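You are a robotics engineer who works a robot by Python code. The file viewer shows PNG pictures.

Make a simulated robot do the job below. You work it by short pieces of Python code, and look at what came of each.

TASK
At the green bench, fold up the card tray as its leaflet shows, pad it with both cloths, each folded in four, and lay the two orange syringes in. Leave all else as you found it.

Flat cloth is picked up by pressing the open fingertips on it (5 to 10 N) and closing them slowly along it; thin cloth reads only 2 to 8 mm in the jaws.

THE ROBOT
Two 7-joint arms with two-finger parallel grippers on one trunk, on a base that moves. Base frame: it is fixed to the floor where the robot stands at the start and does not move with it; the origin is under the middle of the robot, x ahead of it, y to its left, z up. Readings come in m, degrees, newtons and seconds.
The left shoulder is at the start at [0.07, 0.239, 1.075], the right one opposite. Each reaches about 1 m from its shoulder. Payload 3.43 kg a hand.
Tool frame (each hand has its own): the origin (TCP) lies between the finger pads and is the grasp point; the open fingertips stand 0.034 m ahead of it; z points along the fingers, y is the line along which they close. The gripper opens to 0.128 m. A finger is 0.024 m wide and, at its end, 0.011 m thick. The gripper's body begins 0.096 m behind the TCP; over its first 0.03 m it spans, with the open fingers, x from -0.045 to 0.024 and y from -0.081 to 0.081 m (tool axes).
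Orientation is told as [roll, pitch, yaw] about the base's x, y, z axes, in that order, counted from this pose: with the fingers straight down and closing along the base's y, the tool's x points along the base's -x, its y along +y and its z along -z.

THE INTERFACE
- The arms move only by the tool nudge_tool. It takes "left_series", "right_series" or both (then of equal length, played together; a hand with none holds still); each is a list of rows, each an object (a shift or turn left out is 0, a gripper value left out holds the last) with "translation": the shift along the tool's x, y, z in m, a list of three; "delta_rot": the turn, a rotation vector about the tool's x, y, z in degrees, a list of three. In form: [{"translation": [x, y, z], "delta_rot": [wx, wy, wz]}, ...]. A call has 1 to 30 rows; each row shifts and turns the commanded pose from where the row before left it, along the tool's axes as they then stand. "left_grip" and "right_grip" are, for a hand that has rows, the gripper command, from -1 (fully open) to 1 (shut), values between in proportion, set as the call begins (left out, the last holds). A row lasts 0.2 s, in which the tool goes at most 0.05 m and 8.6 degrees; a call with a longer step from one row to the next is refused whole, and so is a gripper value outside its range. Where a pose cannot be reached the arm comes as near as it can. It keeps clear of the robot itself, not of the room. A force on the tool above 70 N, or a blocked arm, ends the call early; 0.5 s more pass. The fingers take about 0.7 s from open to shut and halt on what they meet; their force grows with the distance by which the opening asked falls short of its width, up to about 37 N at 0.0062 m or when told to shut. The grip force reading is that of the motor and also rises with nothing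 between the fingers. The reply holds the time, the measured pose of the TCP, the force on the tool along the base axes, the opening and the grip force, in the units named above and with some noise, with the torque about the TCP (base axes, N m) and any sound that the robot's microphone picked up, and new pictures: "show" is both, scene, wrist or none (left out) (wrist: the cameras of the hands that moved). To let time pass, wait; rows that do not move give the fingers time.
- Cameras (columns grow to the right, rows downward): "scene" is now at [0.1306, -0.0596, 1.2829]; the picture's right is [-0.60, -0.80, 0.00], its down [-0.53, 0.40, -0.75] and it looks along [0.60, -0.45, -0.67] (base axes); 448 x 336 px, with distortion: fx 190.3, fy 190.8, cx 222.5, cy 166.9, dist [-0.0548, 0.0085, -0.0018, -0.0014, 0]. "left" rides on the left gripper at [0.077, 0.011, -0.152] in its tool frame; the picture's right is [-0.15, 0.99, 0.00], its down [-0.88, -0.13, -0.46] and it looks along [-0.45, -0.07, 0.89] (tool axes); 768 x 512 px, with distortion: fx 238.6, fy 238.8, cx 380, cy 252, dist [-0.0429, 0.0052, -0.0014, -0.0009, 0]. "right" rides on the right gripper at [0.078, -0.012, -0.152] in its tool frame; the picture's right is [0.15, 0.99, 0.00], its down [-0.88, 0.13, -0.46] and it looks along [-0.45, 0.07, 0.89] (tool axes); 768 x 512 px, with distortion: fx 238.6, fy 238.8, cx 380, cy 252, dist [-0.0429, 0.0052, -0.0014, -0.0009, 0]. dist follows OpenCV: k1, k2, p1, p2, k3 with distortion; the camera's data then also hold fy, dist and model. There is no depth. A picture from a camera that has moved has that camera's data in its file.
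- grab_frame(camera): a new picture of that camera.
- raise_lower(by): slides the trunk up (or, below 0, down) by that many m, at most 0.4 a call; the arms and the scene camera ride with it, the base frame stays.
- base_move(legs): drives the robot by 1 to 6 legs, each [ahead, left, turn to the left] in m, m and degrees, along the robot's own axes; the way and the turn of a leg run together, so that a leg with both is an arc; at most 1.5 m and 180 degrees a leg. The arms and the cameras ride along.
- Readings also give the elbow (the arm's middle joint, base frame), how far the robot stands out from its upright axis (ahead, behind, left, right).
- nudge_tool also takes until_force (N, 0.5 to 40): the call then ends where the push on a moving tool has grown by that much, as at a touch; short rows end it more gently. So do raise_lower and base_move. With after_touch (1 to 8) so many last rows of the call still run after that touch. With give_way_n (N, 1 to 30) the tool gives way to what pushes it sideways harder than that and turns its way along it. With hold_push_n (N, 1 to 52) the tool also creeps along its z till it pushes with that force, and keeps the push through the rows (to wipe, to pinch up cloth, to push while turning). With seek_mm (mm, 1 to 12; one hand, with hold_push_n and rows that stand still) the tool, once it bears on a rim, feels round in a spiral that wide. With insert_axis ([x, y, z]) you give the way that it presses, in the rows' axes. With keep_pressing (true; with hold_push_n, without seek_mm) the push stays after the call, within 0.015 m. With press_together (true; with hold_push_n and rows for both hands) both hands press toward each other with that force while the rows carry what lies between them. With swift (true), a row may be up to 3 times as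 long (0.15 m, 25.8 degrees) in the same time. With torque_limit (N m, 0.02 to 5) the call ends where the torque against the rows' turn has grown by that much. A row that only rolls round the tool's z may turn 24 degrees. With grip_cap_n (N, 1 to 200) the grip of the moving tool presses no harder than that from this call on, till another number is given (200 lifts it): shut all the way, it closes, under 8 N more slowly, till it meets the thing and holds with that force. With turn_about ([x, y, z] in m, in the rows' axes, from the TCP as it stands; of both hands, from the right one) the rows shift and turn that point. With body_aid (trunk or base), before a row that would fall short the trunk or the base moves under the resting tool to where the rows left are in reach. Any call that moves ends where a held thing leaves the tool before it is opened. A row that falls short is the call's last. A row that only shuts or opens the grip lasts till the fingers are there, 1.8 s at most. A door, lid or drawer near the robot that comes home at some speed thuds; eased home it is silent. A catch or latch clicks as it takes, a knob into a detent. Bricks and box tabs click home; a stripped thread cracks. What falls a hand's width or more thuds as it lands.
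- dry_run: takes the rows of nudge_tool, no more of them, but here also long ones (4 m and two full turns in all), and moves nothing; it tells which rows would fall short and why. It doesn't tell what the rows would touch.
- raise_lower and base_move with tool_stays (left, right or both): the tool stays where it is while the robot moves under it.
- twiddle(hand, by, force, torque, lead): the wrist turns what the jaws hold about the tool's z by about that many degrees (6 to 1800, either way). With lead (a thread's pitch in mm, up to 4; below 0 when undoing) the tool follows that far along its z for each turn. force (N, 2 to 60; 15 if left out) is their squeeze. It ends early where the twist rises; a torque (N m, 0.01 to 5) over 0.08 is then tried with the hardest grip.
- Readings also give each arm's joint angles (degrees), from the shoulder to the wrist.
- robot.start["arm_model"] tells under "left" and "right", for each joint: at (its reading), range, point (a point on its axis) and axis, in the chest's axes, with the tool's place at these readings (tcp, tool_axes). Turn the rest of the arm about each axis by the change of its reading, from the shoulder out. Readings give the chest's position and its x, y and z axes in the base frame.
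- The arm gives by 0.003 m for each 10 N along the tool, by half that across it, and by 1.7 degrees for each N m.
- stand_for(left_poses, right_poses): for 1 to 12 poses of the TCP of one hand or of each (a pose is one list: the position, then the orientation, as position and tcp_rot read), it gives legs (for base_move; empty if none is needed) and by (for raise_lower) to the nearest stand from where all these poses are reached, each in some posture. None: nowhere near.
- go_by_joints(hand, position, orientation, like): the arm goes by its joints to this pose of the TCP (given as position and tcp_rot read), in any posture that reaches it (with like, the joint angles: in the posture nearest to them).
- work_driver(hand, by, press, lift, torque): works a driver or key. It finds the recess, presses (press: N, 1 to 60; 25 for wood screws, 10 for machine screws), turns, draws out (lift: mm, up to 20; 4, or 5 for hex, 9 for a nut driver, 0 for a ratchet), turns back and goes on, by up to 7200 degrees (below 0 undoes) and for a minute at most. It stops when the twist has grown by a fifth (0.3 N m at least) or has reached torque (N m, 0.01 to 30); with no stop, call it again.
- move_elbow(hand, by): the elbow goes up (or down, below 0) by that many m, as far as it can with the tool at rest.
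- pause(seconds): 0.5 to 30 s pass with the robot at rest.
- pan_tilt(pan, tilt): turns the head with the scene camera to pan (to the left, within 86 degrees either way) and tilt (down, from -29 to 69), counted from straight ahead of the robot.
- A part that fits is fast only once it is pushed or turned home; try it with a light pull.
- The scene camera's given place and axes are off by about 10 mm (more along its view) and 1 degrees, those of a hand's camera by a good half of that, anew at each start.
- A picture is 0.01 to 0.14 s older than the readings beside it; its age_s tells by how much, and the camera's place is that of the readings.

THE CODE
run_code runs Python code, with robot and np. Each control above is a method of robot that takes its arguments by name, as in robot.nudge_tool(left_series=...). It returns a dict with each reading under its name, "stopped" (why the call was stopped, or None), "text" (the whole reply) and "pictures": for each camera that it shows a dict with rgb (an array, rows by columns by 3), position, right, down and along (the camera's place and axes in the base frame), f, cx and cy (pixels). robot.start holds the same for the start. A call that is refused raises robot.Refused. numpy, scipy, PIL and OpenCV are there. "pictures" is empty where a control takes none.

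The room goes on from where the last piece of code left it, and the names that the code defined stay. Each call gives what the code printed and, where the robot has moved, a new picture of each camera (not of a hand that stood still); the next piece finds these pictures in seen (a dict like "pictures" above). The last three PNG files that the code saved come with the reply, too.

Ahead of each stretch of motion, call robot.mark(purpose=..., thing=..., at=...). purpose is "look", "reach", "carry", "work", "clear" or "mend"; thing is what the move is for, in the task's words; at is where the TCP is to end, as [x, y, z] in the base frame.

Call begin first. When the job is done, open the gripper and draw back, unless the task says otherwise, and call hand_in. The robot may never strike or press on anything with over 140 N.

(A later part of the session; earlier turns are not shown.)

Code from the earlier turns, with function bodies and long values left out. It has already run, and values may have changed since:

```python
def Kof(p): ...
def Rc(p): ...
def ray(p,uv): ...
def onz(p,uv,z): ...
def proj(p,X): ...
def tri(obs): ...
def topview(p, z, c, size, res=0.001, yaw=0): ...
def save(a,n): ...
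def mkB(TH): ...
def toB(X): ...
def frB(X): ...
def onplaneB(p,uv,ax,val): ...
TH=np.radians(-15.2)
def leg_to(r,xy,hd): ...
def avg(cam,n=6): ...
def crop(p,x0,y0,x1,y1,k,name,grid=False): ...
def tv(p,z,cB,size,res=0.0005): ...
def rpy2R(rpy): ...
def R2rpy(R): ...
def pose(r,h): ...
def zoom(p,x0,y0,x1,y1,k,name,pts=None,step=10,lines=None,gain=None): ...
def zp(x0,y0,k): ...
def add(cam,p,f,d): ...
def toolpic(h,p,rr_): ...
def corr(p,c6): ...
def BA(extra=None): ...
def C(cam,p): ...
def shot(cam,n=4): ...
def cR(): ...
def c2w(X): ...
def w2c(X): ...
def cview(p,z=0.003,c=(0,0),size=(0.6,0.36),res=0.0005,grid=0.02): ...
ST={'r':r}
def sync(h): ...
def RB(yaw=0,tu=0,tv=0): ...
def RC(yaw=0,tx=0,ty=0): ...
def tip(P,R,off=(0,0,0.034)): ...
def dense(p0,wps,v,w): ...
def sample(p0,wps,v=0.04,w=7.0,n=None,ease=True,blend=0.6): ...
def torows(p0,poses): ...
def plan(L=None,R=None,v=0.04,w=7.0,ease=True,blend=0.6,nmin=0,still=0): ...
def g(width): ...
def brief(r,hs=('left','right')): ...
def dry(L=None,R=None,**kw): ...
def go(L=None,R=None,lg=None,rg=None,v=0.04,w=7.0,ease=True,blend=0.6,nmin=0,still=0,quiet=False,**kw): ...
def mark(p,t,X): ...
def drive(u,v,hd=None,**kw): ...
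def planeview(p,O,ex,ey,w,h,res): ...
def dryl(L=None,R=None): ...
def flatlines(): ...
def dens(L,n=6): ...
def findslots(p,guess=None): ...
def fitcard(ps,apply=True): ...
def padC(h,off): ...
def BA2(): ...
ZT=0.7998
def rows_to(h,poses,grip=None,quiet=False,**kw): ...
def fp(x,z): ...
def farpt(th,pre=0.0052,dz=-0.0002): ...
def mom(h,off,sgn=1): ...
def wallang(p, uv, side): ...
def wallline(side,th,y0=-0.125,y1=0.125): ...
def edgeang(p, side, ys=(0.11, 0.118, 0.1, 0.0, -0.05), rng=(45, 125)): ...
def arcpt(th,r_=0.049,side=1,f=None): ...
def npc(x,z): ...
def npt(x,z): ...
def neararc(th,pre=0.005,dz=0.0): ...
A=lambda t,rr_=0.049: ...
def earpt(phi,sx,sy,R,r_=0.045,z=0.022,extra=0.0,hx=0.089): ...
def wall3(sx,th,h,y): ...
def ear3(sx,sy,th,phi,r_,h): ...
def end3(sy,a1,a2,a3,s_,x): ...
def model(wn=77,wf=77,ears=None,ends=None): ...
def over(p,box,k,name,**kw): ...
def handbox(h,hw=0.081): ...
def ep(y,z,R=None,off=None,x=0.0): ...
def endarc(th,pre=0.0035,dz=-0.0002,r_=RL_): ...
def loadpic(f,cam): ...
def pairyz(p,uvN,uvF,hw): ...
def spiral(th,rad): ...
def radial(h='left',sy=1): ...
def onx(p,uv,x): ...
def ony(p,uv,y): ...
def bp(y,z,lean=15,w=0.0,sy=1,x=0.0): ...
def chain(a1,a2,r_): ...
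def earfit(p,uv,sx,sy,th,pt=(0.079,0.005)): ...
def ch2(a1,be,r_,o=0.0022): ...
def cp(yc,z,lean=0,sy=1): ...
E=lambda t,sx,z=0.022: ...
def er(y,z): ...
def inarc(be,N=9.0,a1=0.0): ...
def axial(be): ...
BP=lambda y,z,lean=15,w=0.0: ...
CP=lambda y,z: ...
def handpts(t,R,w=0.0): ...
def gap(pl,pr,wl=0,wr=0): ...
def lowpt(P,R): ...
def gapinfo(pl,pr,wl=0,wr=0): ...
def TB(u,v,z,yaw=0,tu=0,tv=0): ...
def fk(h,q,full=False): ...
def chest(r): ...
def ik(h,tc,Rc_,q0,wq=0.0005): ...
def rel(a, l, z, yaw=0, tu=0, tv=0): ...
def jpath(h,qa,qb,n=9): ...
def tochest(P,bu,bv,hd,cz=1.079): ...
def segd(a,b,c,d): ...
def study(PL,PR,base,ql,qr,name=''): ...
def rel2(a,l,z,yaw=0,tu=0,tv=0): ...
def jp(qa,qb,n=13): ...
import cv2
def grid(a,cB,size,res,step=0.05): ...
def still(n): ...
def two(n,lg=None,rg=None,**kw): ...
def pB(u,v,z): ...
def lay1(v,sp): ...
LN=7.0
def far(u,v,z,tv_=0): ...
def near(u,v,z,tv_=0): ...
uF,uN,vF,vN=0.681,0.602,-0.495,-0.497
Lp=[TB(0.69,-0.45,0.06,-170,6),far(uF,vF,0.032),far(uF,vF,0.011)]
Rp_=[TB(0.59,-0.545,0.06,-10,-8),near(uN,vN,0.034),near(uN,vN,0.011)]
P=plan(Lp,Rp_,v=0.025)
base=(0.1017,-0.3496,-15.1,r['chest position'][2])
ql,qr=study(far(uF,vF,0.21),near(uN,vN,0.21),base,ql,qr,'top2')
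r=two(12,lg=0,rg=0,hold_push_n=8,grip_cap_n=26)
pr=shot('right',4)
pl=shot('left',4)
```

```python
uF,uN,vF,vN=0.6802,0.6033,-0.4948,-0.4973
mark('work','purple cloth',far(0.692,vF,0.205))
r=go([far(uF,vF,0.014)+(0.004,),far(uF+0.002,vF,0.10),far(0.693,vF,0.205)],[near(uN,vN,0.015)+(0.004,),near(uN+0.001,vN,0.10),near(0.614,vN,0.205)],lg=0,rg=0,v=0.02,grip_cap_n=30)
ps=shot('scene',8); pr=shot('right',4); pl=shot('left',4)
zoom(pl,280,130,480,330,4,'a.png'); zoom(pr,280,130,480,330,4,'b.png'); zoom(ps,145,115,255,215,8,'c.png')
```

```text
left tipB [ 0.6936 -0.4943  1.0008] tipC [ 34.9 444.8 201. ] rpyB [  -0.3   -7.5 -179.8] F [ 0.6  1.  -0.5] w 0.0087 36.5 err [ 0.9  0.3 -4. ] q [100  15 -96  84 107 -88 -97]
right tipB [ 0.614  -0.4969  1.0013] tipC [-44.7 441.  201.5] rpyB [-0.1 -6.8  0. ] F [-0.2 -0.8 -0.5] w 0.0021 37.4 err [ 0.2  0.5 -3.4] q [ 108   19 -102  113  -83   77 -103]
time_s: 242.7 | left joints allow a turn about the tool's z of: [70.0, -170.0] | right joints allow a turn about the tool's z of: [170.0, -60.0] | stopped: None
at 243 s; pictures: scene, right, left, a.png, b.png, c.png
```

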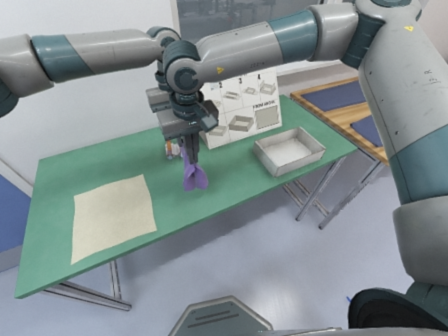

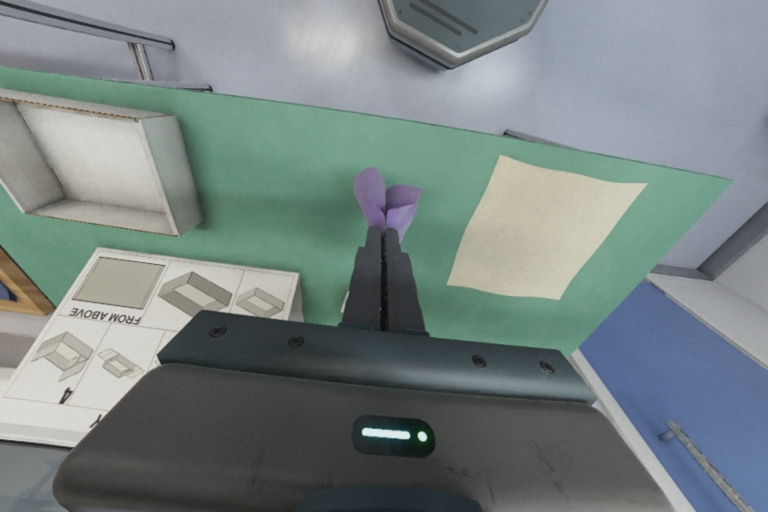

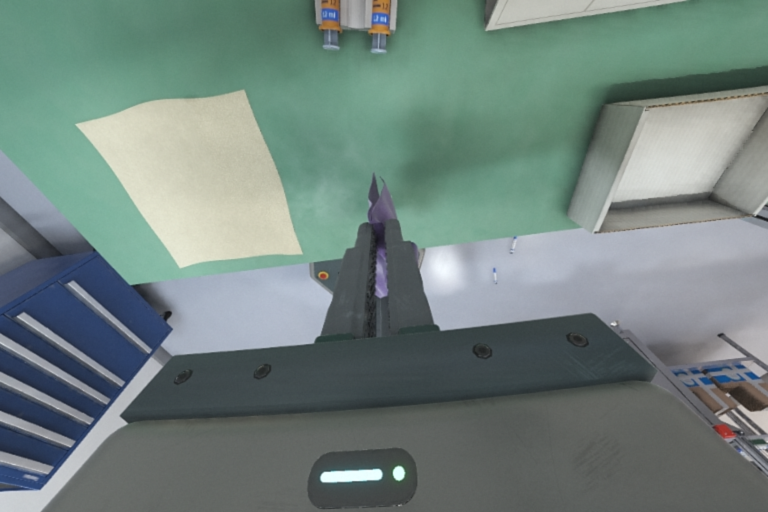

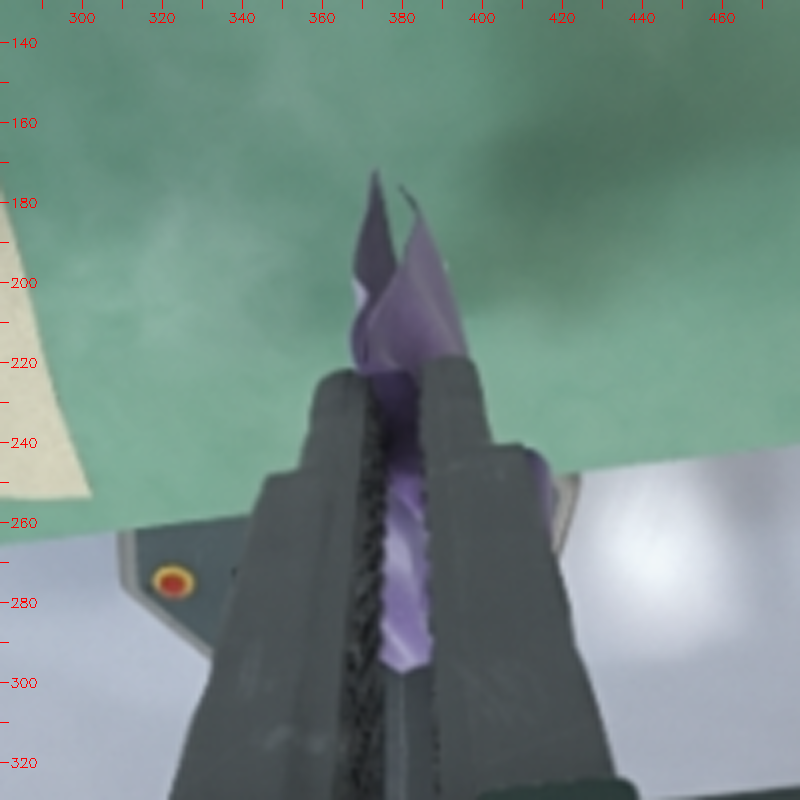

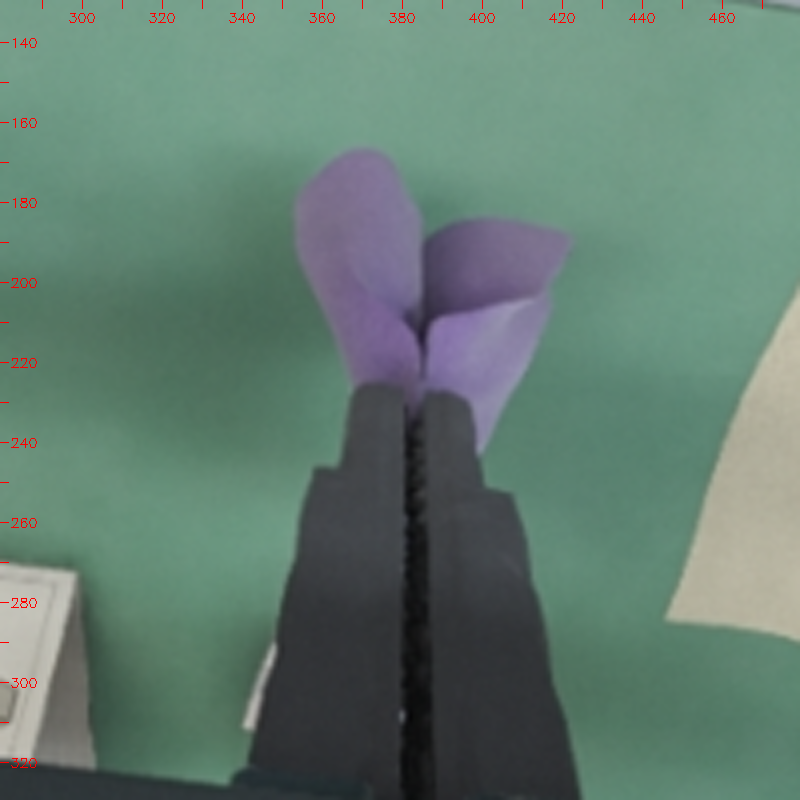

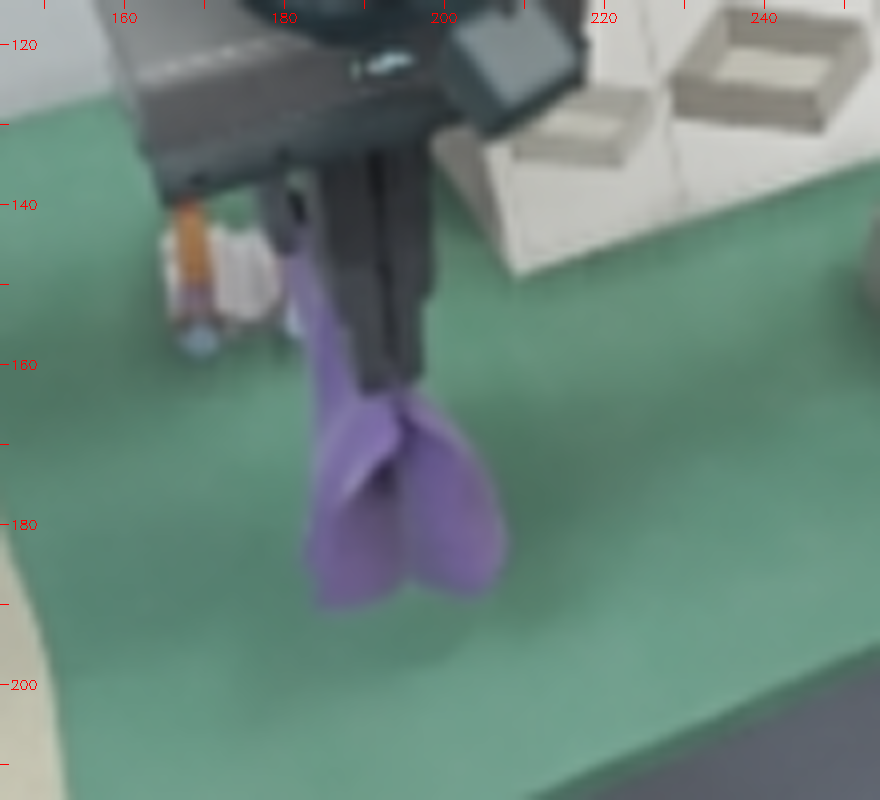

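```python
for a,b in [((422,188),(184.5,190.5)),((368,167),(204,189))]:
    X=tri([(pr,a),(ps,b)]); X=X[0] if isinstance(X,tuple) else X; print(toB(X)-[0,0,ZT])
r=ST['r']; cz=r['chest position'][2]; print(cz)
for base in [(0.10,-0.72,-15,cz),(0.12,-0.73,-15,cz),(0.12,-0.76,-15,cz),(0.14,-0.73,-15,cz)]:
    ql,qr=np.array(r['left_joint angles']),np.array(r['right_joint angles']); print(base)
    for v,z,t in [(-0.87,0.2,0),(-0.945,0.065,-15),(-1.006,0.02,-25),(-1.03,0.075,-25)]:
        ql,qr=study(far(0.693,v,z,t),near(0.614,v,z,t),base,ql,qr,str(v))
```

```text
[ 0.5962 -0.4524  0.0994]
[ 0.5882 -0.5178  0.0777]
1.2087
(0.1, -0.72, -15, 1.2087)
-0.87    L [100  15 -97  83 107 -88 -97] 0.0 R [ 107   20 -102  112  -84   77 -104] 0.0 d [0.141 0.144 0.142] gap 0.021 elb z 0.48 0.53
-0.945   L [  89   -8 -106   53  102  -93 -105] 0.0 R [  92   37 -107  113  -93   58 -119] 0.0 d [0.135 0.143 0.136] gap 0.02 elb z 0.39 0.41
-1.006   L [  77  -23  -90   28   76 -102 -114] 2.83 R [  83   46 -104  106  -84   51 -141] 0.0 d [0.123 0.127 0.125] gap 0.019 elb z 0.33 0.37
-1.03    L [  82  -23  -90   30   80 -103 -112] 3.78 R [  88   50 -102  107  -79   56 -144] 0.0 d [0.125 0.127 0.127] gap 0.019 elb z 0.36 0.39
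(0.12, -0.73, -15, 1.2087)
-0.87    L [100  16 -96  89 107 -87 -94] 0.0 R [ 108   19 -102  116  -84   76 -100] 0.0 d [0.142 0.144 0.143] gap 0.021 elb z 0.48 0.53
-0.945   L [  90   -6 -106   61  102  -92 -100] 0.0 R [  92   37 -107  117  -96   58 -115] 0.0 d [0.139 0.143 0.14 ] gap 0.02 elb z 0.4 0.42
-1.006   L [  77  -23  -90   29   76 -104 -112] 1.64 R [  84   47 -106  110  -87   50 -137] 0.0 d [0.125 0.133 0.127] gap 0.019 elb z 0.32 0.37
-1.03    L [  82  -23  -90   32   81 -106 -110] 2.61 R [  89   51 -103  111  -81   55 -140] 0.0 d [0.127 0.131 0.13 ] gap 0.019 elb z 0.36 0.4
(0.12, -0.76, -15, 1.2087)
-0.87    L [100  20 -97  93 107 -87 -94] 0.0 R [ 108   15 -101  114  -83   76  -98] 0.0 d [0.142 0.144 0.143] gap 0.021 elb z 0.48 0.53
-0.945   L [  90   -1 -106   68  102  -91  -97] 0.0 R [  92   33 -107  117  -97   58 -110] 0.0 d [0.14  0.143 0.141] gap 0.02 elb z 0.4 0.42
-1.006   L [  80  -23 -105   28   92 -103 -114] 0.0 R [  84   44 -106  111  -90   49 -132] 0.0 d [0.123 0.142 0.125] gap 0.019 elb z 0.34 0.37
-1.03    L [  81  -23  -90   30   80 -109 -112] 0.84 R [  89   48 -104  113  -84   54 -135] 0.0 d [0.123 0.137 0.127] gap 0.019 elb z 0.35 0.4
(0.14, -0.73, -15, 1.2087)
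-0.87    L [101  17 -96  93 107 -86 -90] 0.0 R [ 108   20 -102  119  -84   76  -97] 0.0 d [0.143 0.144 0.144] gap 0.021 elb z 0.48 0.54
-0.945   L [  90   -5 -106   66  102  -91  -96] 0.0 R [  92   38 -108  120  -98   58 -112] 0.0 d [0.14  0.143 0.142] gap 0.02 elb z 0.4 0.42
-1.006   L [  76  -23  -90   32   77 -106 -109] 1.07 R [  84   49 -107  113  -89   49 -135] 0.0 d [0.127 0.136 0.13 ] gap 0.019 elb z 0.32 0.37
-1.03    L [  82  -23  -90   35   82 -107 -107] 2.09 R [  89   53 -105  115  -82   54 -139] 0.0 d [0.129 0.134 0.132] gap 0.019 elb z 0.36 0.4
at 243 s; pictures: none, as the robot has not moved
```

```python
mark('carry','purple cloth',far(0.693,-1.006,0.02,-25))
r=drive(0.135,-0.778,np.degrees(TH)-15)
def lay2(f,u): return [f(u+0.006,-0.885,0.178),f(u,-0.872,0.135,-2),f(u,-0.897,0.108,-8),f(u,-0.945,0.066,-16),f(u,-0.984,0.035,-22),f(u,-1.006,0.022,-25)]
Lp,Rp_=lay2(far,0.694),lay2(near,0.615)
dry(Lp+[far(0.694,-1.034,0.082,-25)],Rp_+[near(0.615,-1.034,0.082,-25)],v=0.02)
ps=shot('scene',8); pr=shot('right',4); pl=shot('left',4)
a=tv(pl,ZT+0.065,(0.652,-0.939),(0.4,0.3)); save(grid(a,(0.652,-0.939),0.4,0.0005,0.02),'a.png')
a=tv(pr,ZT+0.065,(0.652,-0.939),(0.4,0.3)); save(grid(a,(0.652,-0.939),0.4,0.0005,0.02),'b.png')
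```

```text
base [ 0.1358 -0.7835  0.    ] -29.9
left tipB [ 0.7296 -0.9218  1.0014] tipC [ 77.5  17.9 201.6] rpyB [  -0.2   -7.4 -179.5] F [0.6 0.6 0.1] w 0.0087 36.8 err [0. 0. 0.] q [100  15 -96  84 107 -88 -97]
right tipB [ 0.6495 -0.9252  1.0018] tipC [ -2.6  13.4 202. ] rpyB [-0.3 -6.8  0.4] F [-0.4 -0.6 -0.5] w 0.0021 37.0 err [0. 0. 0.] q [ 108   19 -102  113  -83   77 -103]
time_s: 246.0 | stopped: None
19 rows: every row is in reach
at 248 s; pictures: scene, right, left, a.png, b.png
```

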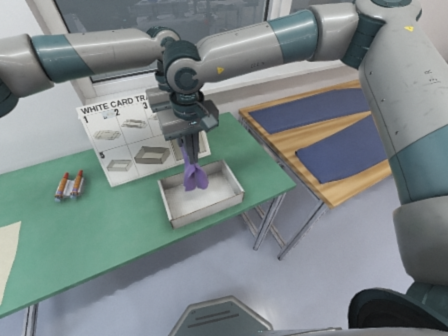

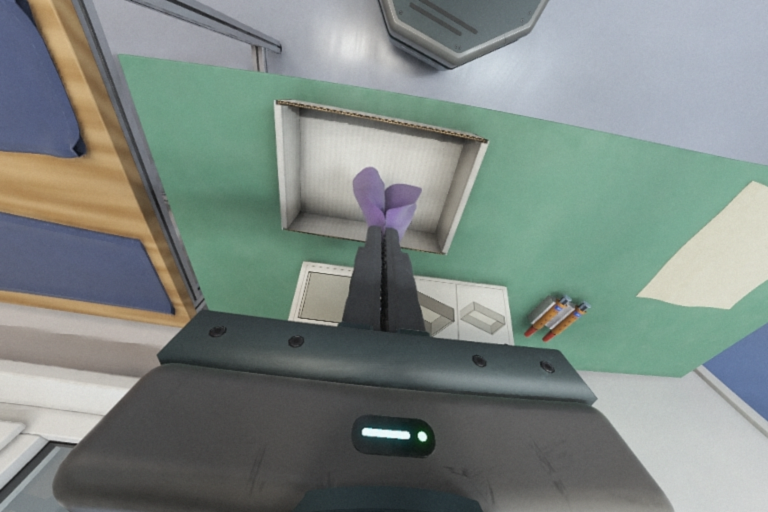

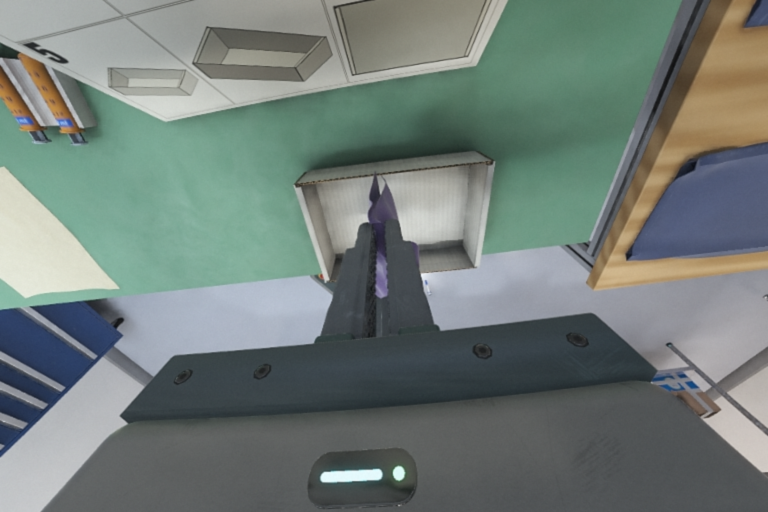

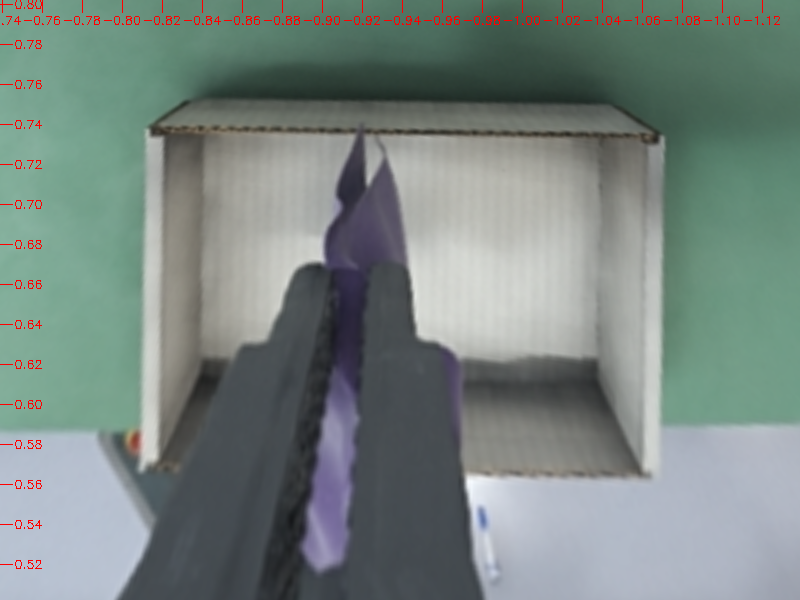

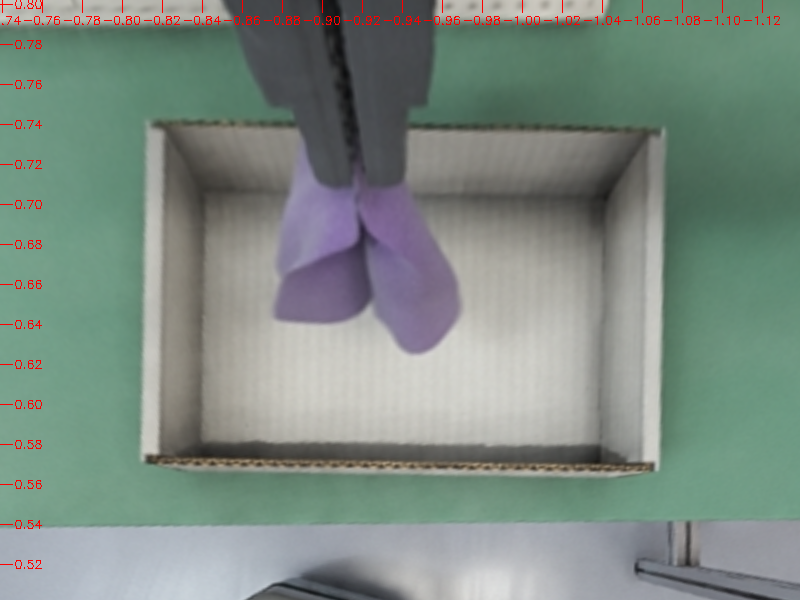

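```python
Lp,Rp_=lay2(far,0.698),lay2(near,0.619)
Lp[0]=far(0.703,-0.888,0.186); Rp_[0]=near(0.624,-0.888,0.186)
mark('carry','purple cloth',Lp[-1])
r=go(Lp,Rp_,v=0.017,w=5)
ps=shot('scene',8); pr=shot('right',4); pl=shot('left',4)
zoom(pl,200,120,520,360,3,'a.png'); zoom(pr,240,130,560,370,3,'b.png'); zoom(ps,150,140,270,240,8,'c.png')
```

```text
left tipB [ 0.6982 -1.0086  0.8213] tipC [ 47.4 -69.3  21.5] rpyB [ -25.2   -6.7 -178.5] F [ 0.4  2.2 -1.7] w 0.0078 36.9 err [ 0.2 -2.7 -0.5] q [  84  -17 -110   44  100  -99 -105]
right tipB [ 0.6191 -1.0073  0.8215] tipC [-31.7 -69.3  21.7] rpyB [25.3 -6.8 -1.5] F [-0.  -0.7  1.2] w 0.0021 37.2 err [ 0.1 -1.4 -0.4] q [  86   44 -108  115  -94   48 -125]
time_s: 253.1 | left joints allow a turn about the tool's z of: [60.0, -170.0] | right joints allow a turn about the tool's z of: [170.0, -40.0] | stopped: None
at 253 s; pictures: scene, right, left, a.png, b.png, c.png
```

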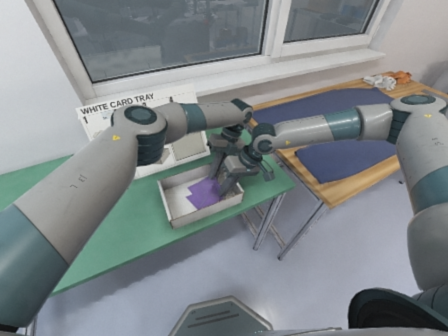

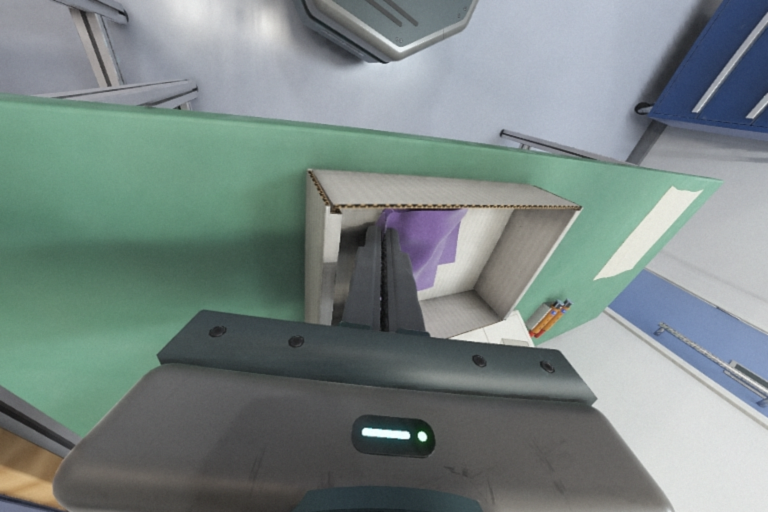

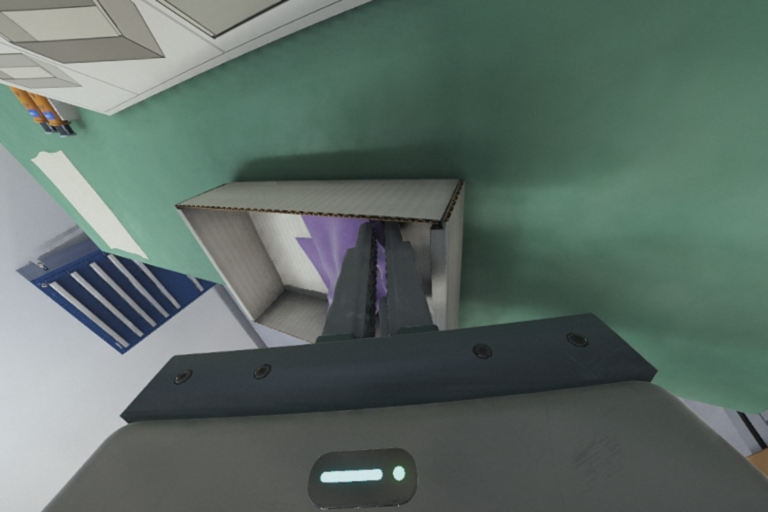

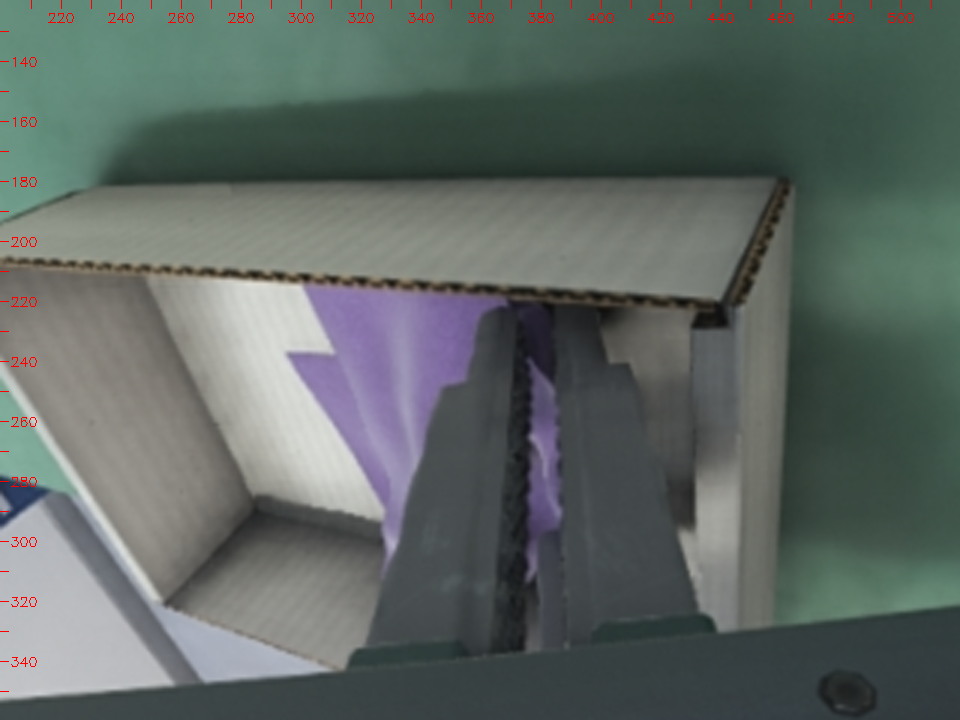

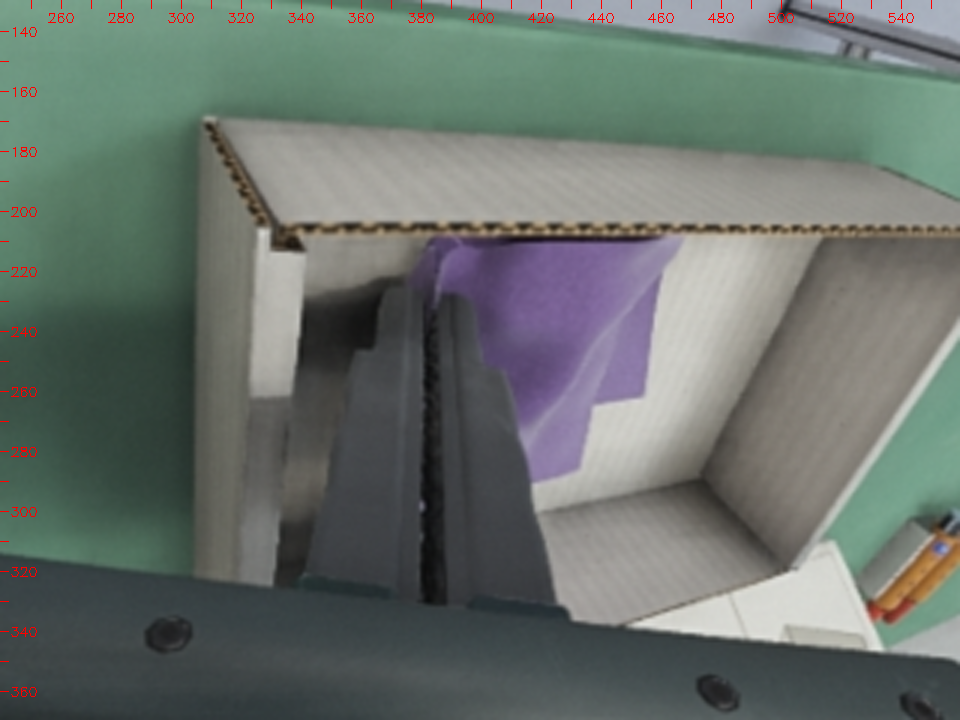

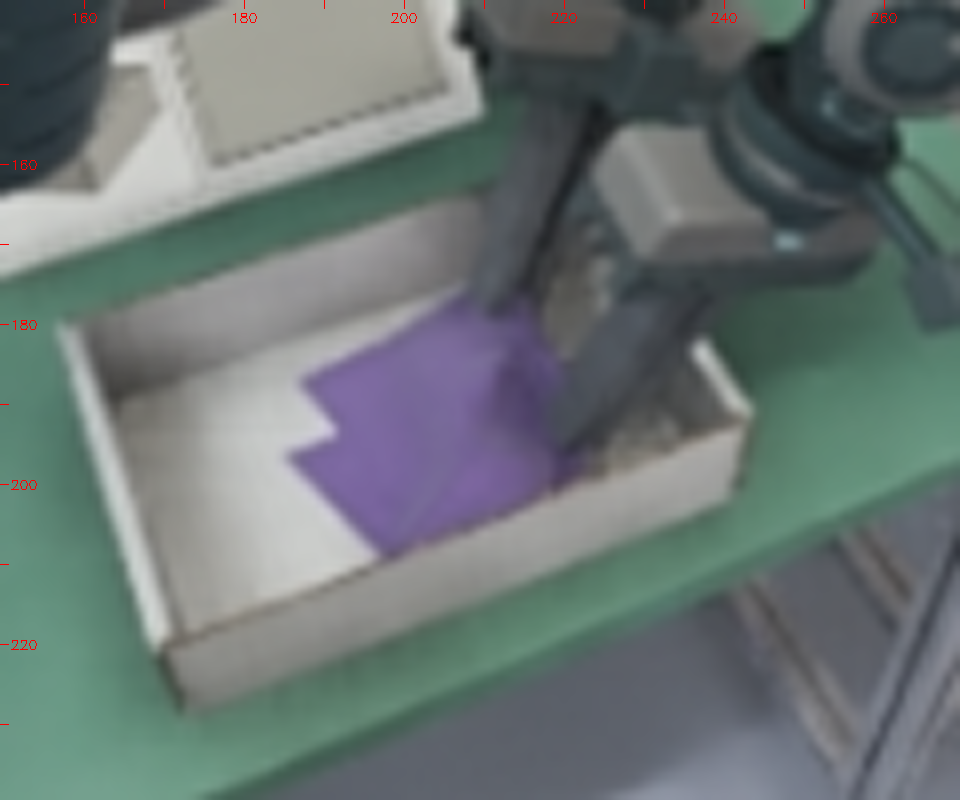

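```python
def enh(a,gn=2.0):
    a=np.asarray(a,float); m=cv2.GaussianBlur(a,(0,0),25); return np.clip(m+(a-m)*gn,0,255)
cB=(0.652,-0.95)
a=tv(ps,ZT+0.006,cB,(0.24,0.2),0.0003); save(grid(enh(a),cB,0,0.0003,0.02),'a.png')
a=tv(pr,ZT+0.006,cB,(0.24,0.2),0.0003); save(grid(enh(a),cB,0,0.0003,0.02),'b.png')
a=tv(pl,ZT+0.006,cB,(0.24,0.2),0.0003); save(grid(enh(a),cB,0,0.0003,0.02),'c.png')
for a,b,c in [((454,262),(185.5,196.5),(295,237)),((433,286),(187.3,187.3),None),((437,264),(191.5,194),(311,237))]:
    X=tri([(pr,a),(ps,b)]+([(pl,c)] if c else [])); X=X[0] if isinstance(X,tuple) else X; print(toB(X)-[0,0,ZT])
```

```text
[ 0.6726 -0.8886  0.0056]
[ 0.7093 -0.908   0.0058]
[ 0.6743 -0.9126  0.004 ]
at 253 s; pictures: a.png, b.png, c.png
```

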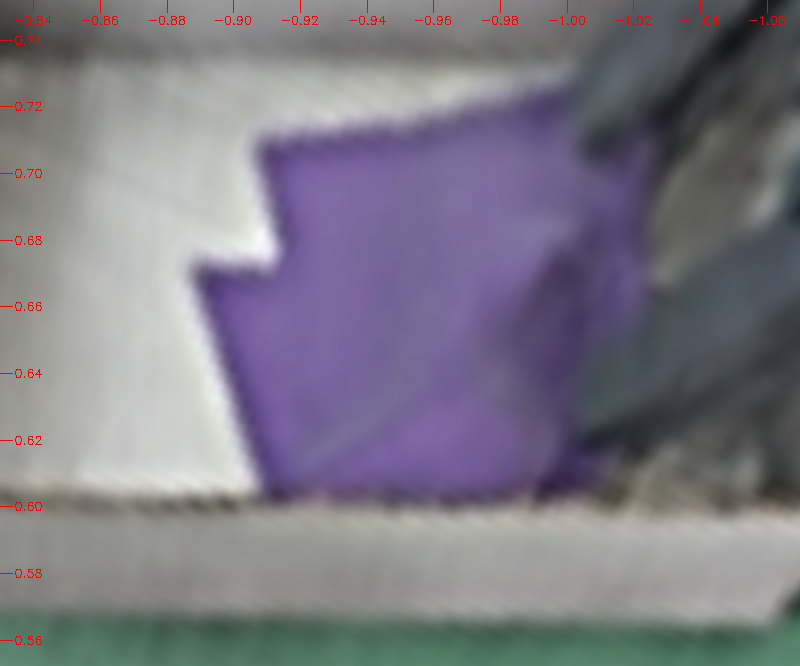

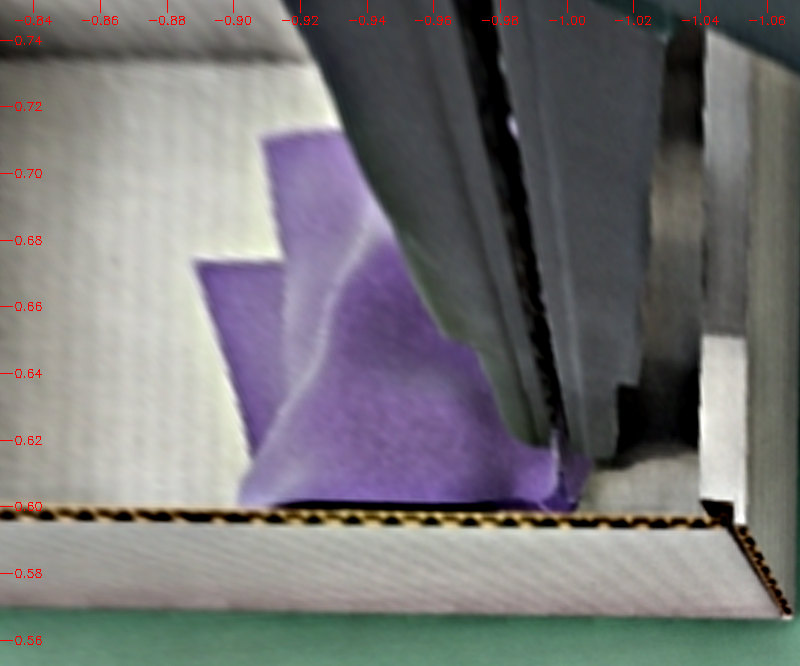

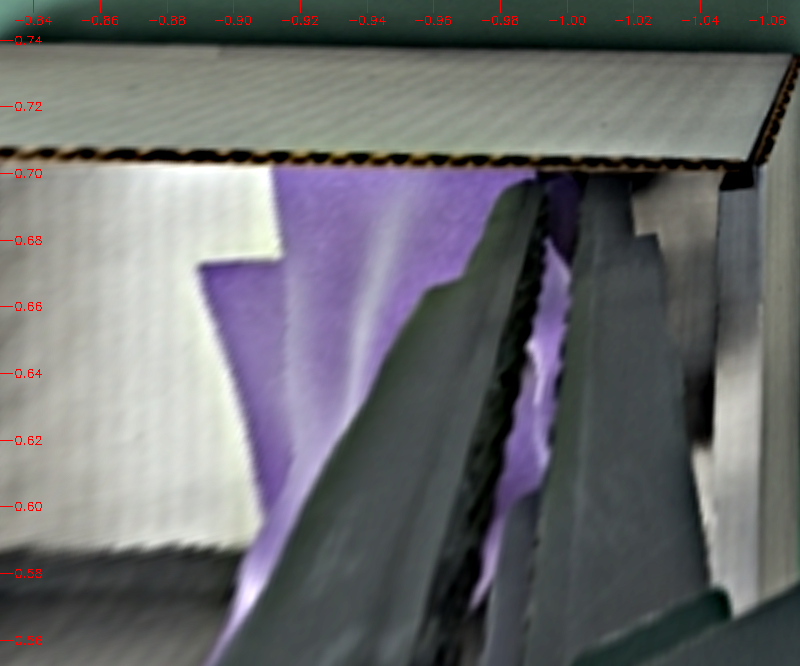

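```python
pr=shot('right',12); pl=shot('left',12); ps=shot('scene',16)
def zz(p,x0,y0,x1,y1,k,name,gn=2.0):
    q=dict(p); q['rgb']=enh(p['rgb'],gn); zoom(q,x0,y0,x1,y1,k,name)
zz(pr,370,195,480,305,9,'a.png'); zz(pl,280,205,400,325,8,'b.png'); zz(ps,175,165,235,215,16,'c.png')
print(ST['r']['time_s'])
```

```text
Traceback (most recent call last):
  File "code123", line 5, in <module>
    zz(pr,370,195,480,305,9,'a.png'); zz(pl,280,205,400,325,8,'b.png'); zz(ps,175,165,235,215,16,'c.png')
    ~~^^^^^^^^^^^^^^^^^^^^^^^^^^^^^^
  File "code123", line 4, in zz
    q=dict(p); q['rgb']=enh(p['rgb'],gn); zoom(q,x0,y0,x1,y1,k,name)
                                          ~~~~^^^^^^^^^^^^^^^^^^^^^^
  File "code10", line 18, in zoom
    save(a,name)
    ~~~~^^^^^^^^
  File "code3", line 17, in save
    def save(a,n): Image.fromarray(a).save(n)
                   ~~~~~~~~~~~~~~~^^^
TypeError: Cannot handle this data type: (1, 1, 3), <f8
at 253 s; pictures: none, as the robot has not moved
```

```python
def zz(p,x0,y0,x1,y1,k,name,gn=2.0):
    q=dict(p); q['rgb']=enh(p['rgb'],gn).astype(np.uint8); zoom(q,x0,y0,x1,y1,k,name)
zz(pr,370,195,480,305,9,'a.png'); zz(pl,280,205,400,325,8,'b.png'); zz(ps,175,165,235,215,16,'c.png')
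```

```text
at 253 s; pictures: a.png, b.png, c.png
```

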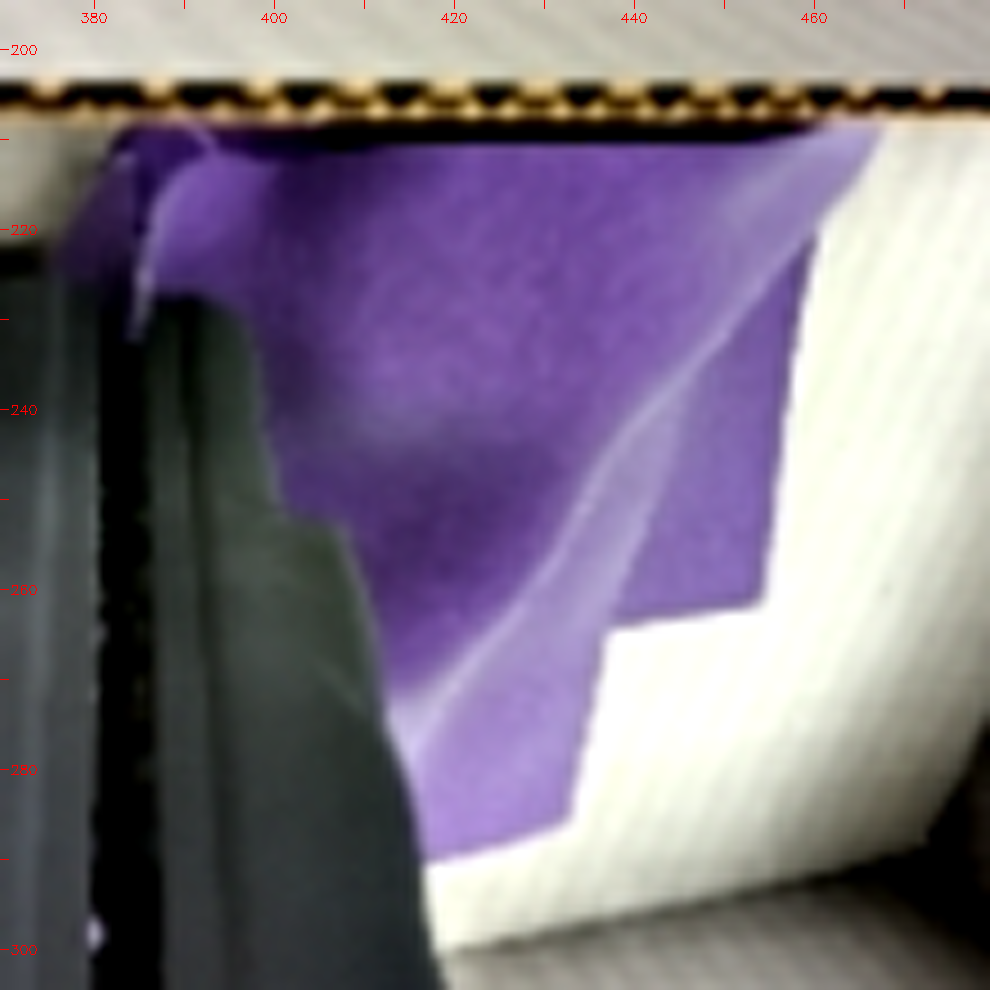

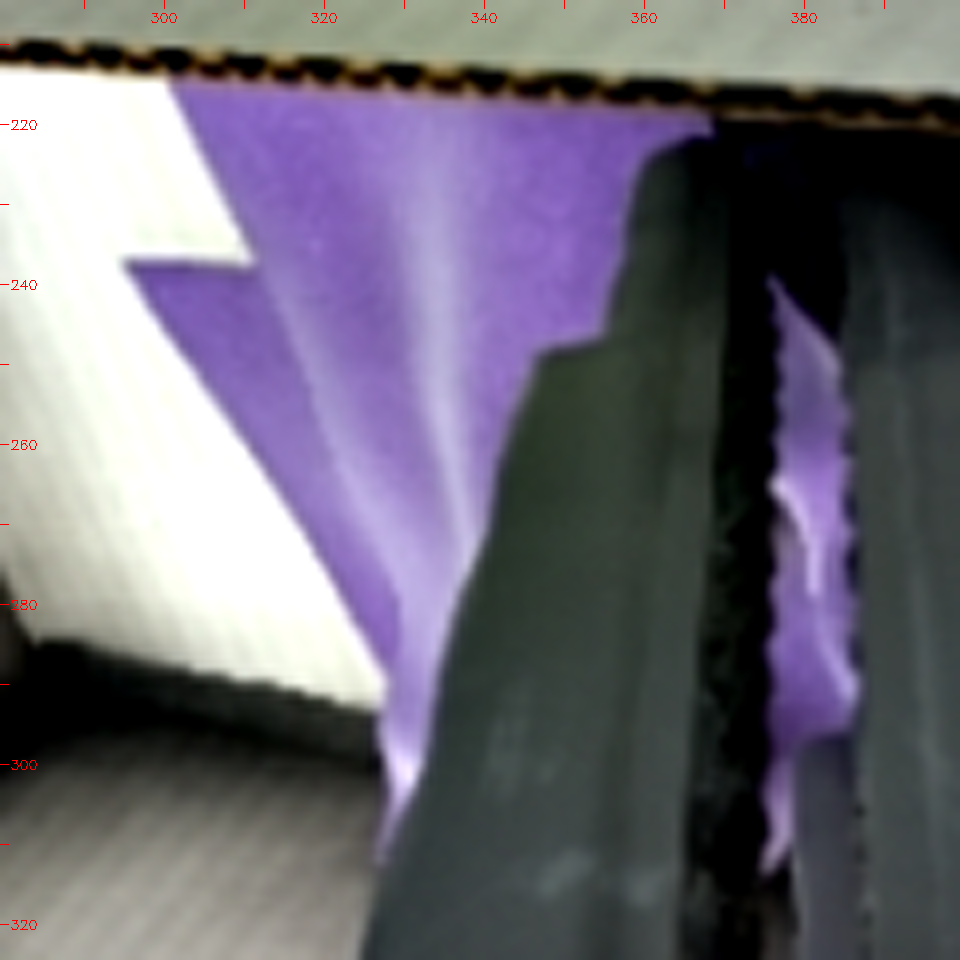

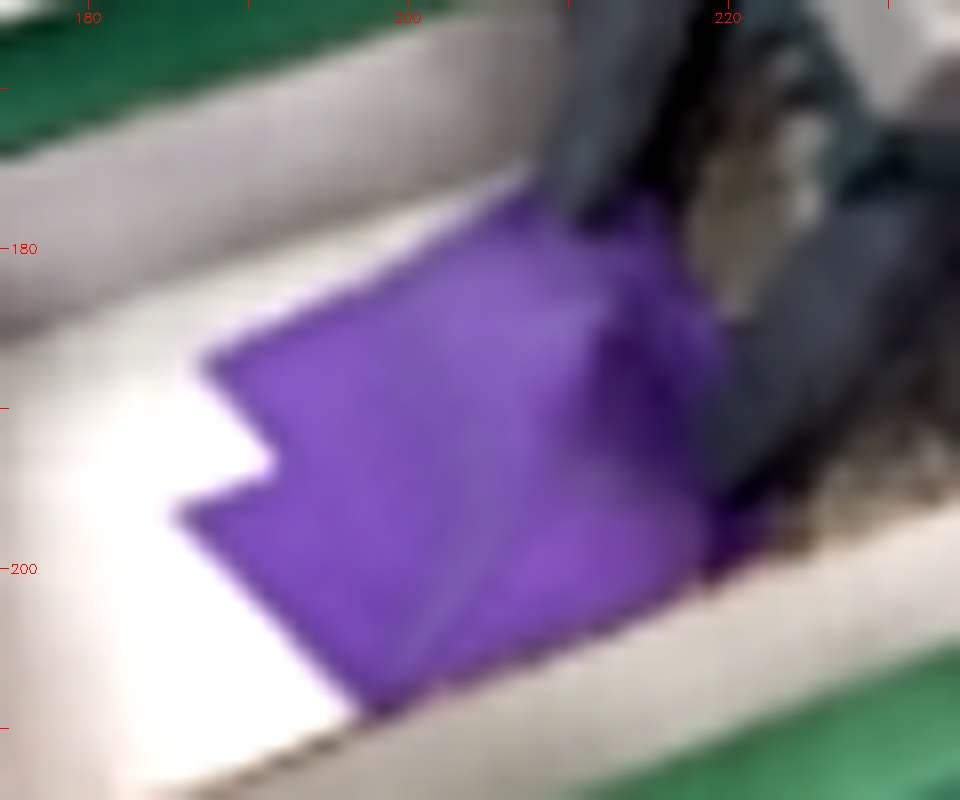

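```python
uF2,uN2=0.698,0.619
def up2(f,u): return [f(u,-0.99,0.06,-23),f(u,-0.94,0.125,-14),f(u,-0.885,0.148,-8),f(u,-0.868,0.146,-8)]
mark('mend','purple cloth',up2(far,uF2)[-1])
dry(up2(far,uF2),up2(near,uN2),v=0.02)
r=go(up2(far,uF2),up2(near,uN2),v=0.02,w=5)
ps=shot('scene',10); pr=shot('right',6); pl=shot('left',6)
zz(pl,310,140,450,310,6,'a.png',1.4); zz(pr,310,140,460,300,6,'b.png',1.4); zz(ps,140,140,240,235,9,'c.png',1.4)
```

```text
12 rows: every row is in reach
left tipB [ 0.6987 -0.8686  0.9452] tipC [ 45.7  70.7 145.4] rpyB [  -8.2   -6.9 -179.4] F [-0.   1.2 -1. ] w 0.0081 37.3 err [ 0.6 -0.7 -0.6] q [  98   18 -100   94  104  -90  -91]
right tipB [ 0.6197 -0.869   0.9447] tipC [-33.3  69.  144.9] rpyB [ 8.3 -7.1 -0.5] F [-0.3 -0.9  0. ] w 0.0021 36.8 err [ 0.6 -1.2 -1.1] q [ 102   18 -104  118  -91   67  -94]
time_s: 256.8 | left joints allow a turn about the tool's z of: [80.0, -170.0] | right joints allow a turn about the tool's z of: [170.0, -70.0] | stopped: None
at 257 s; pictures: scene, right, left, a.png, b.png, c.png
```

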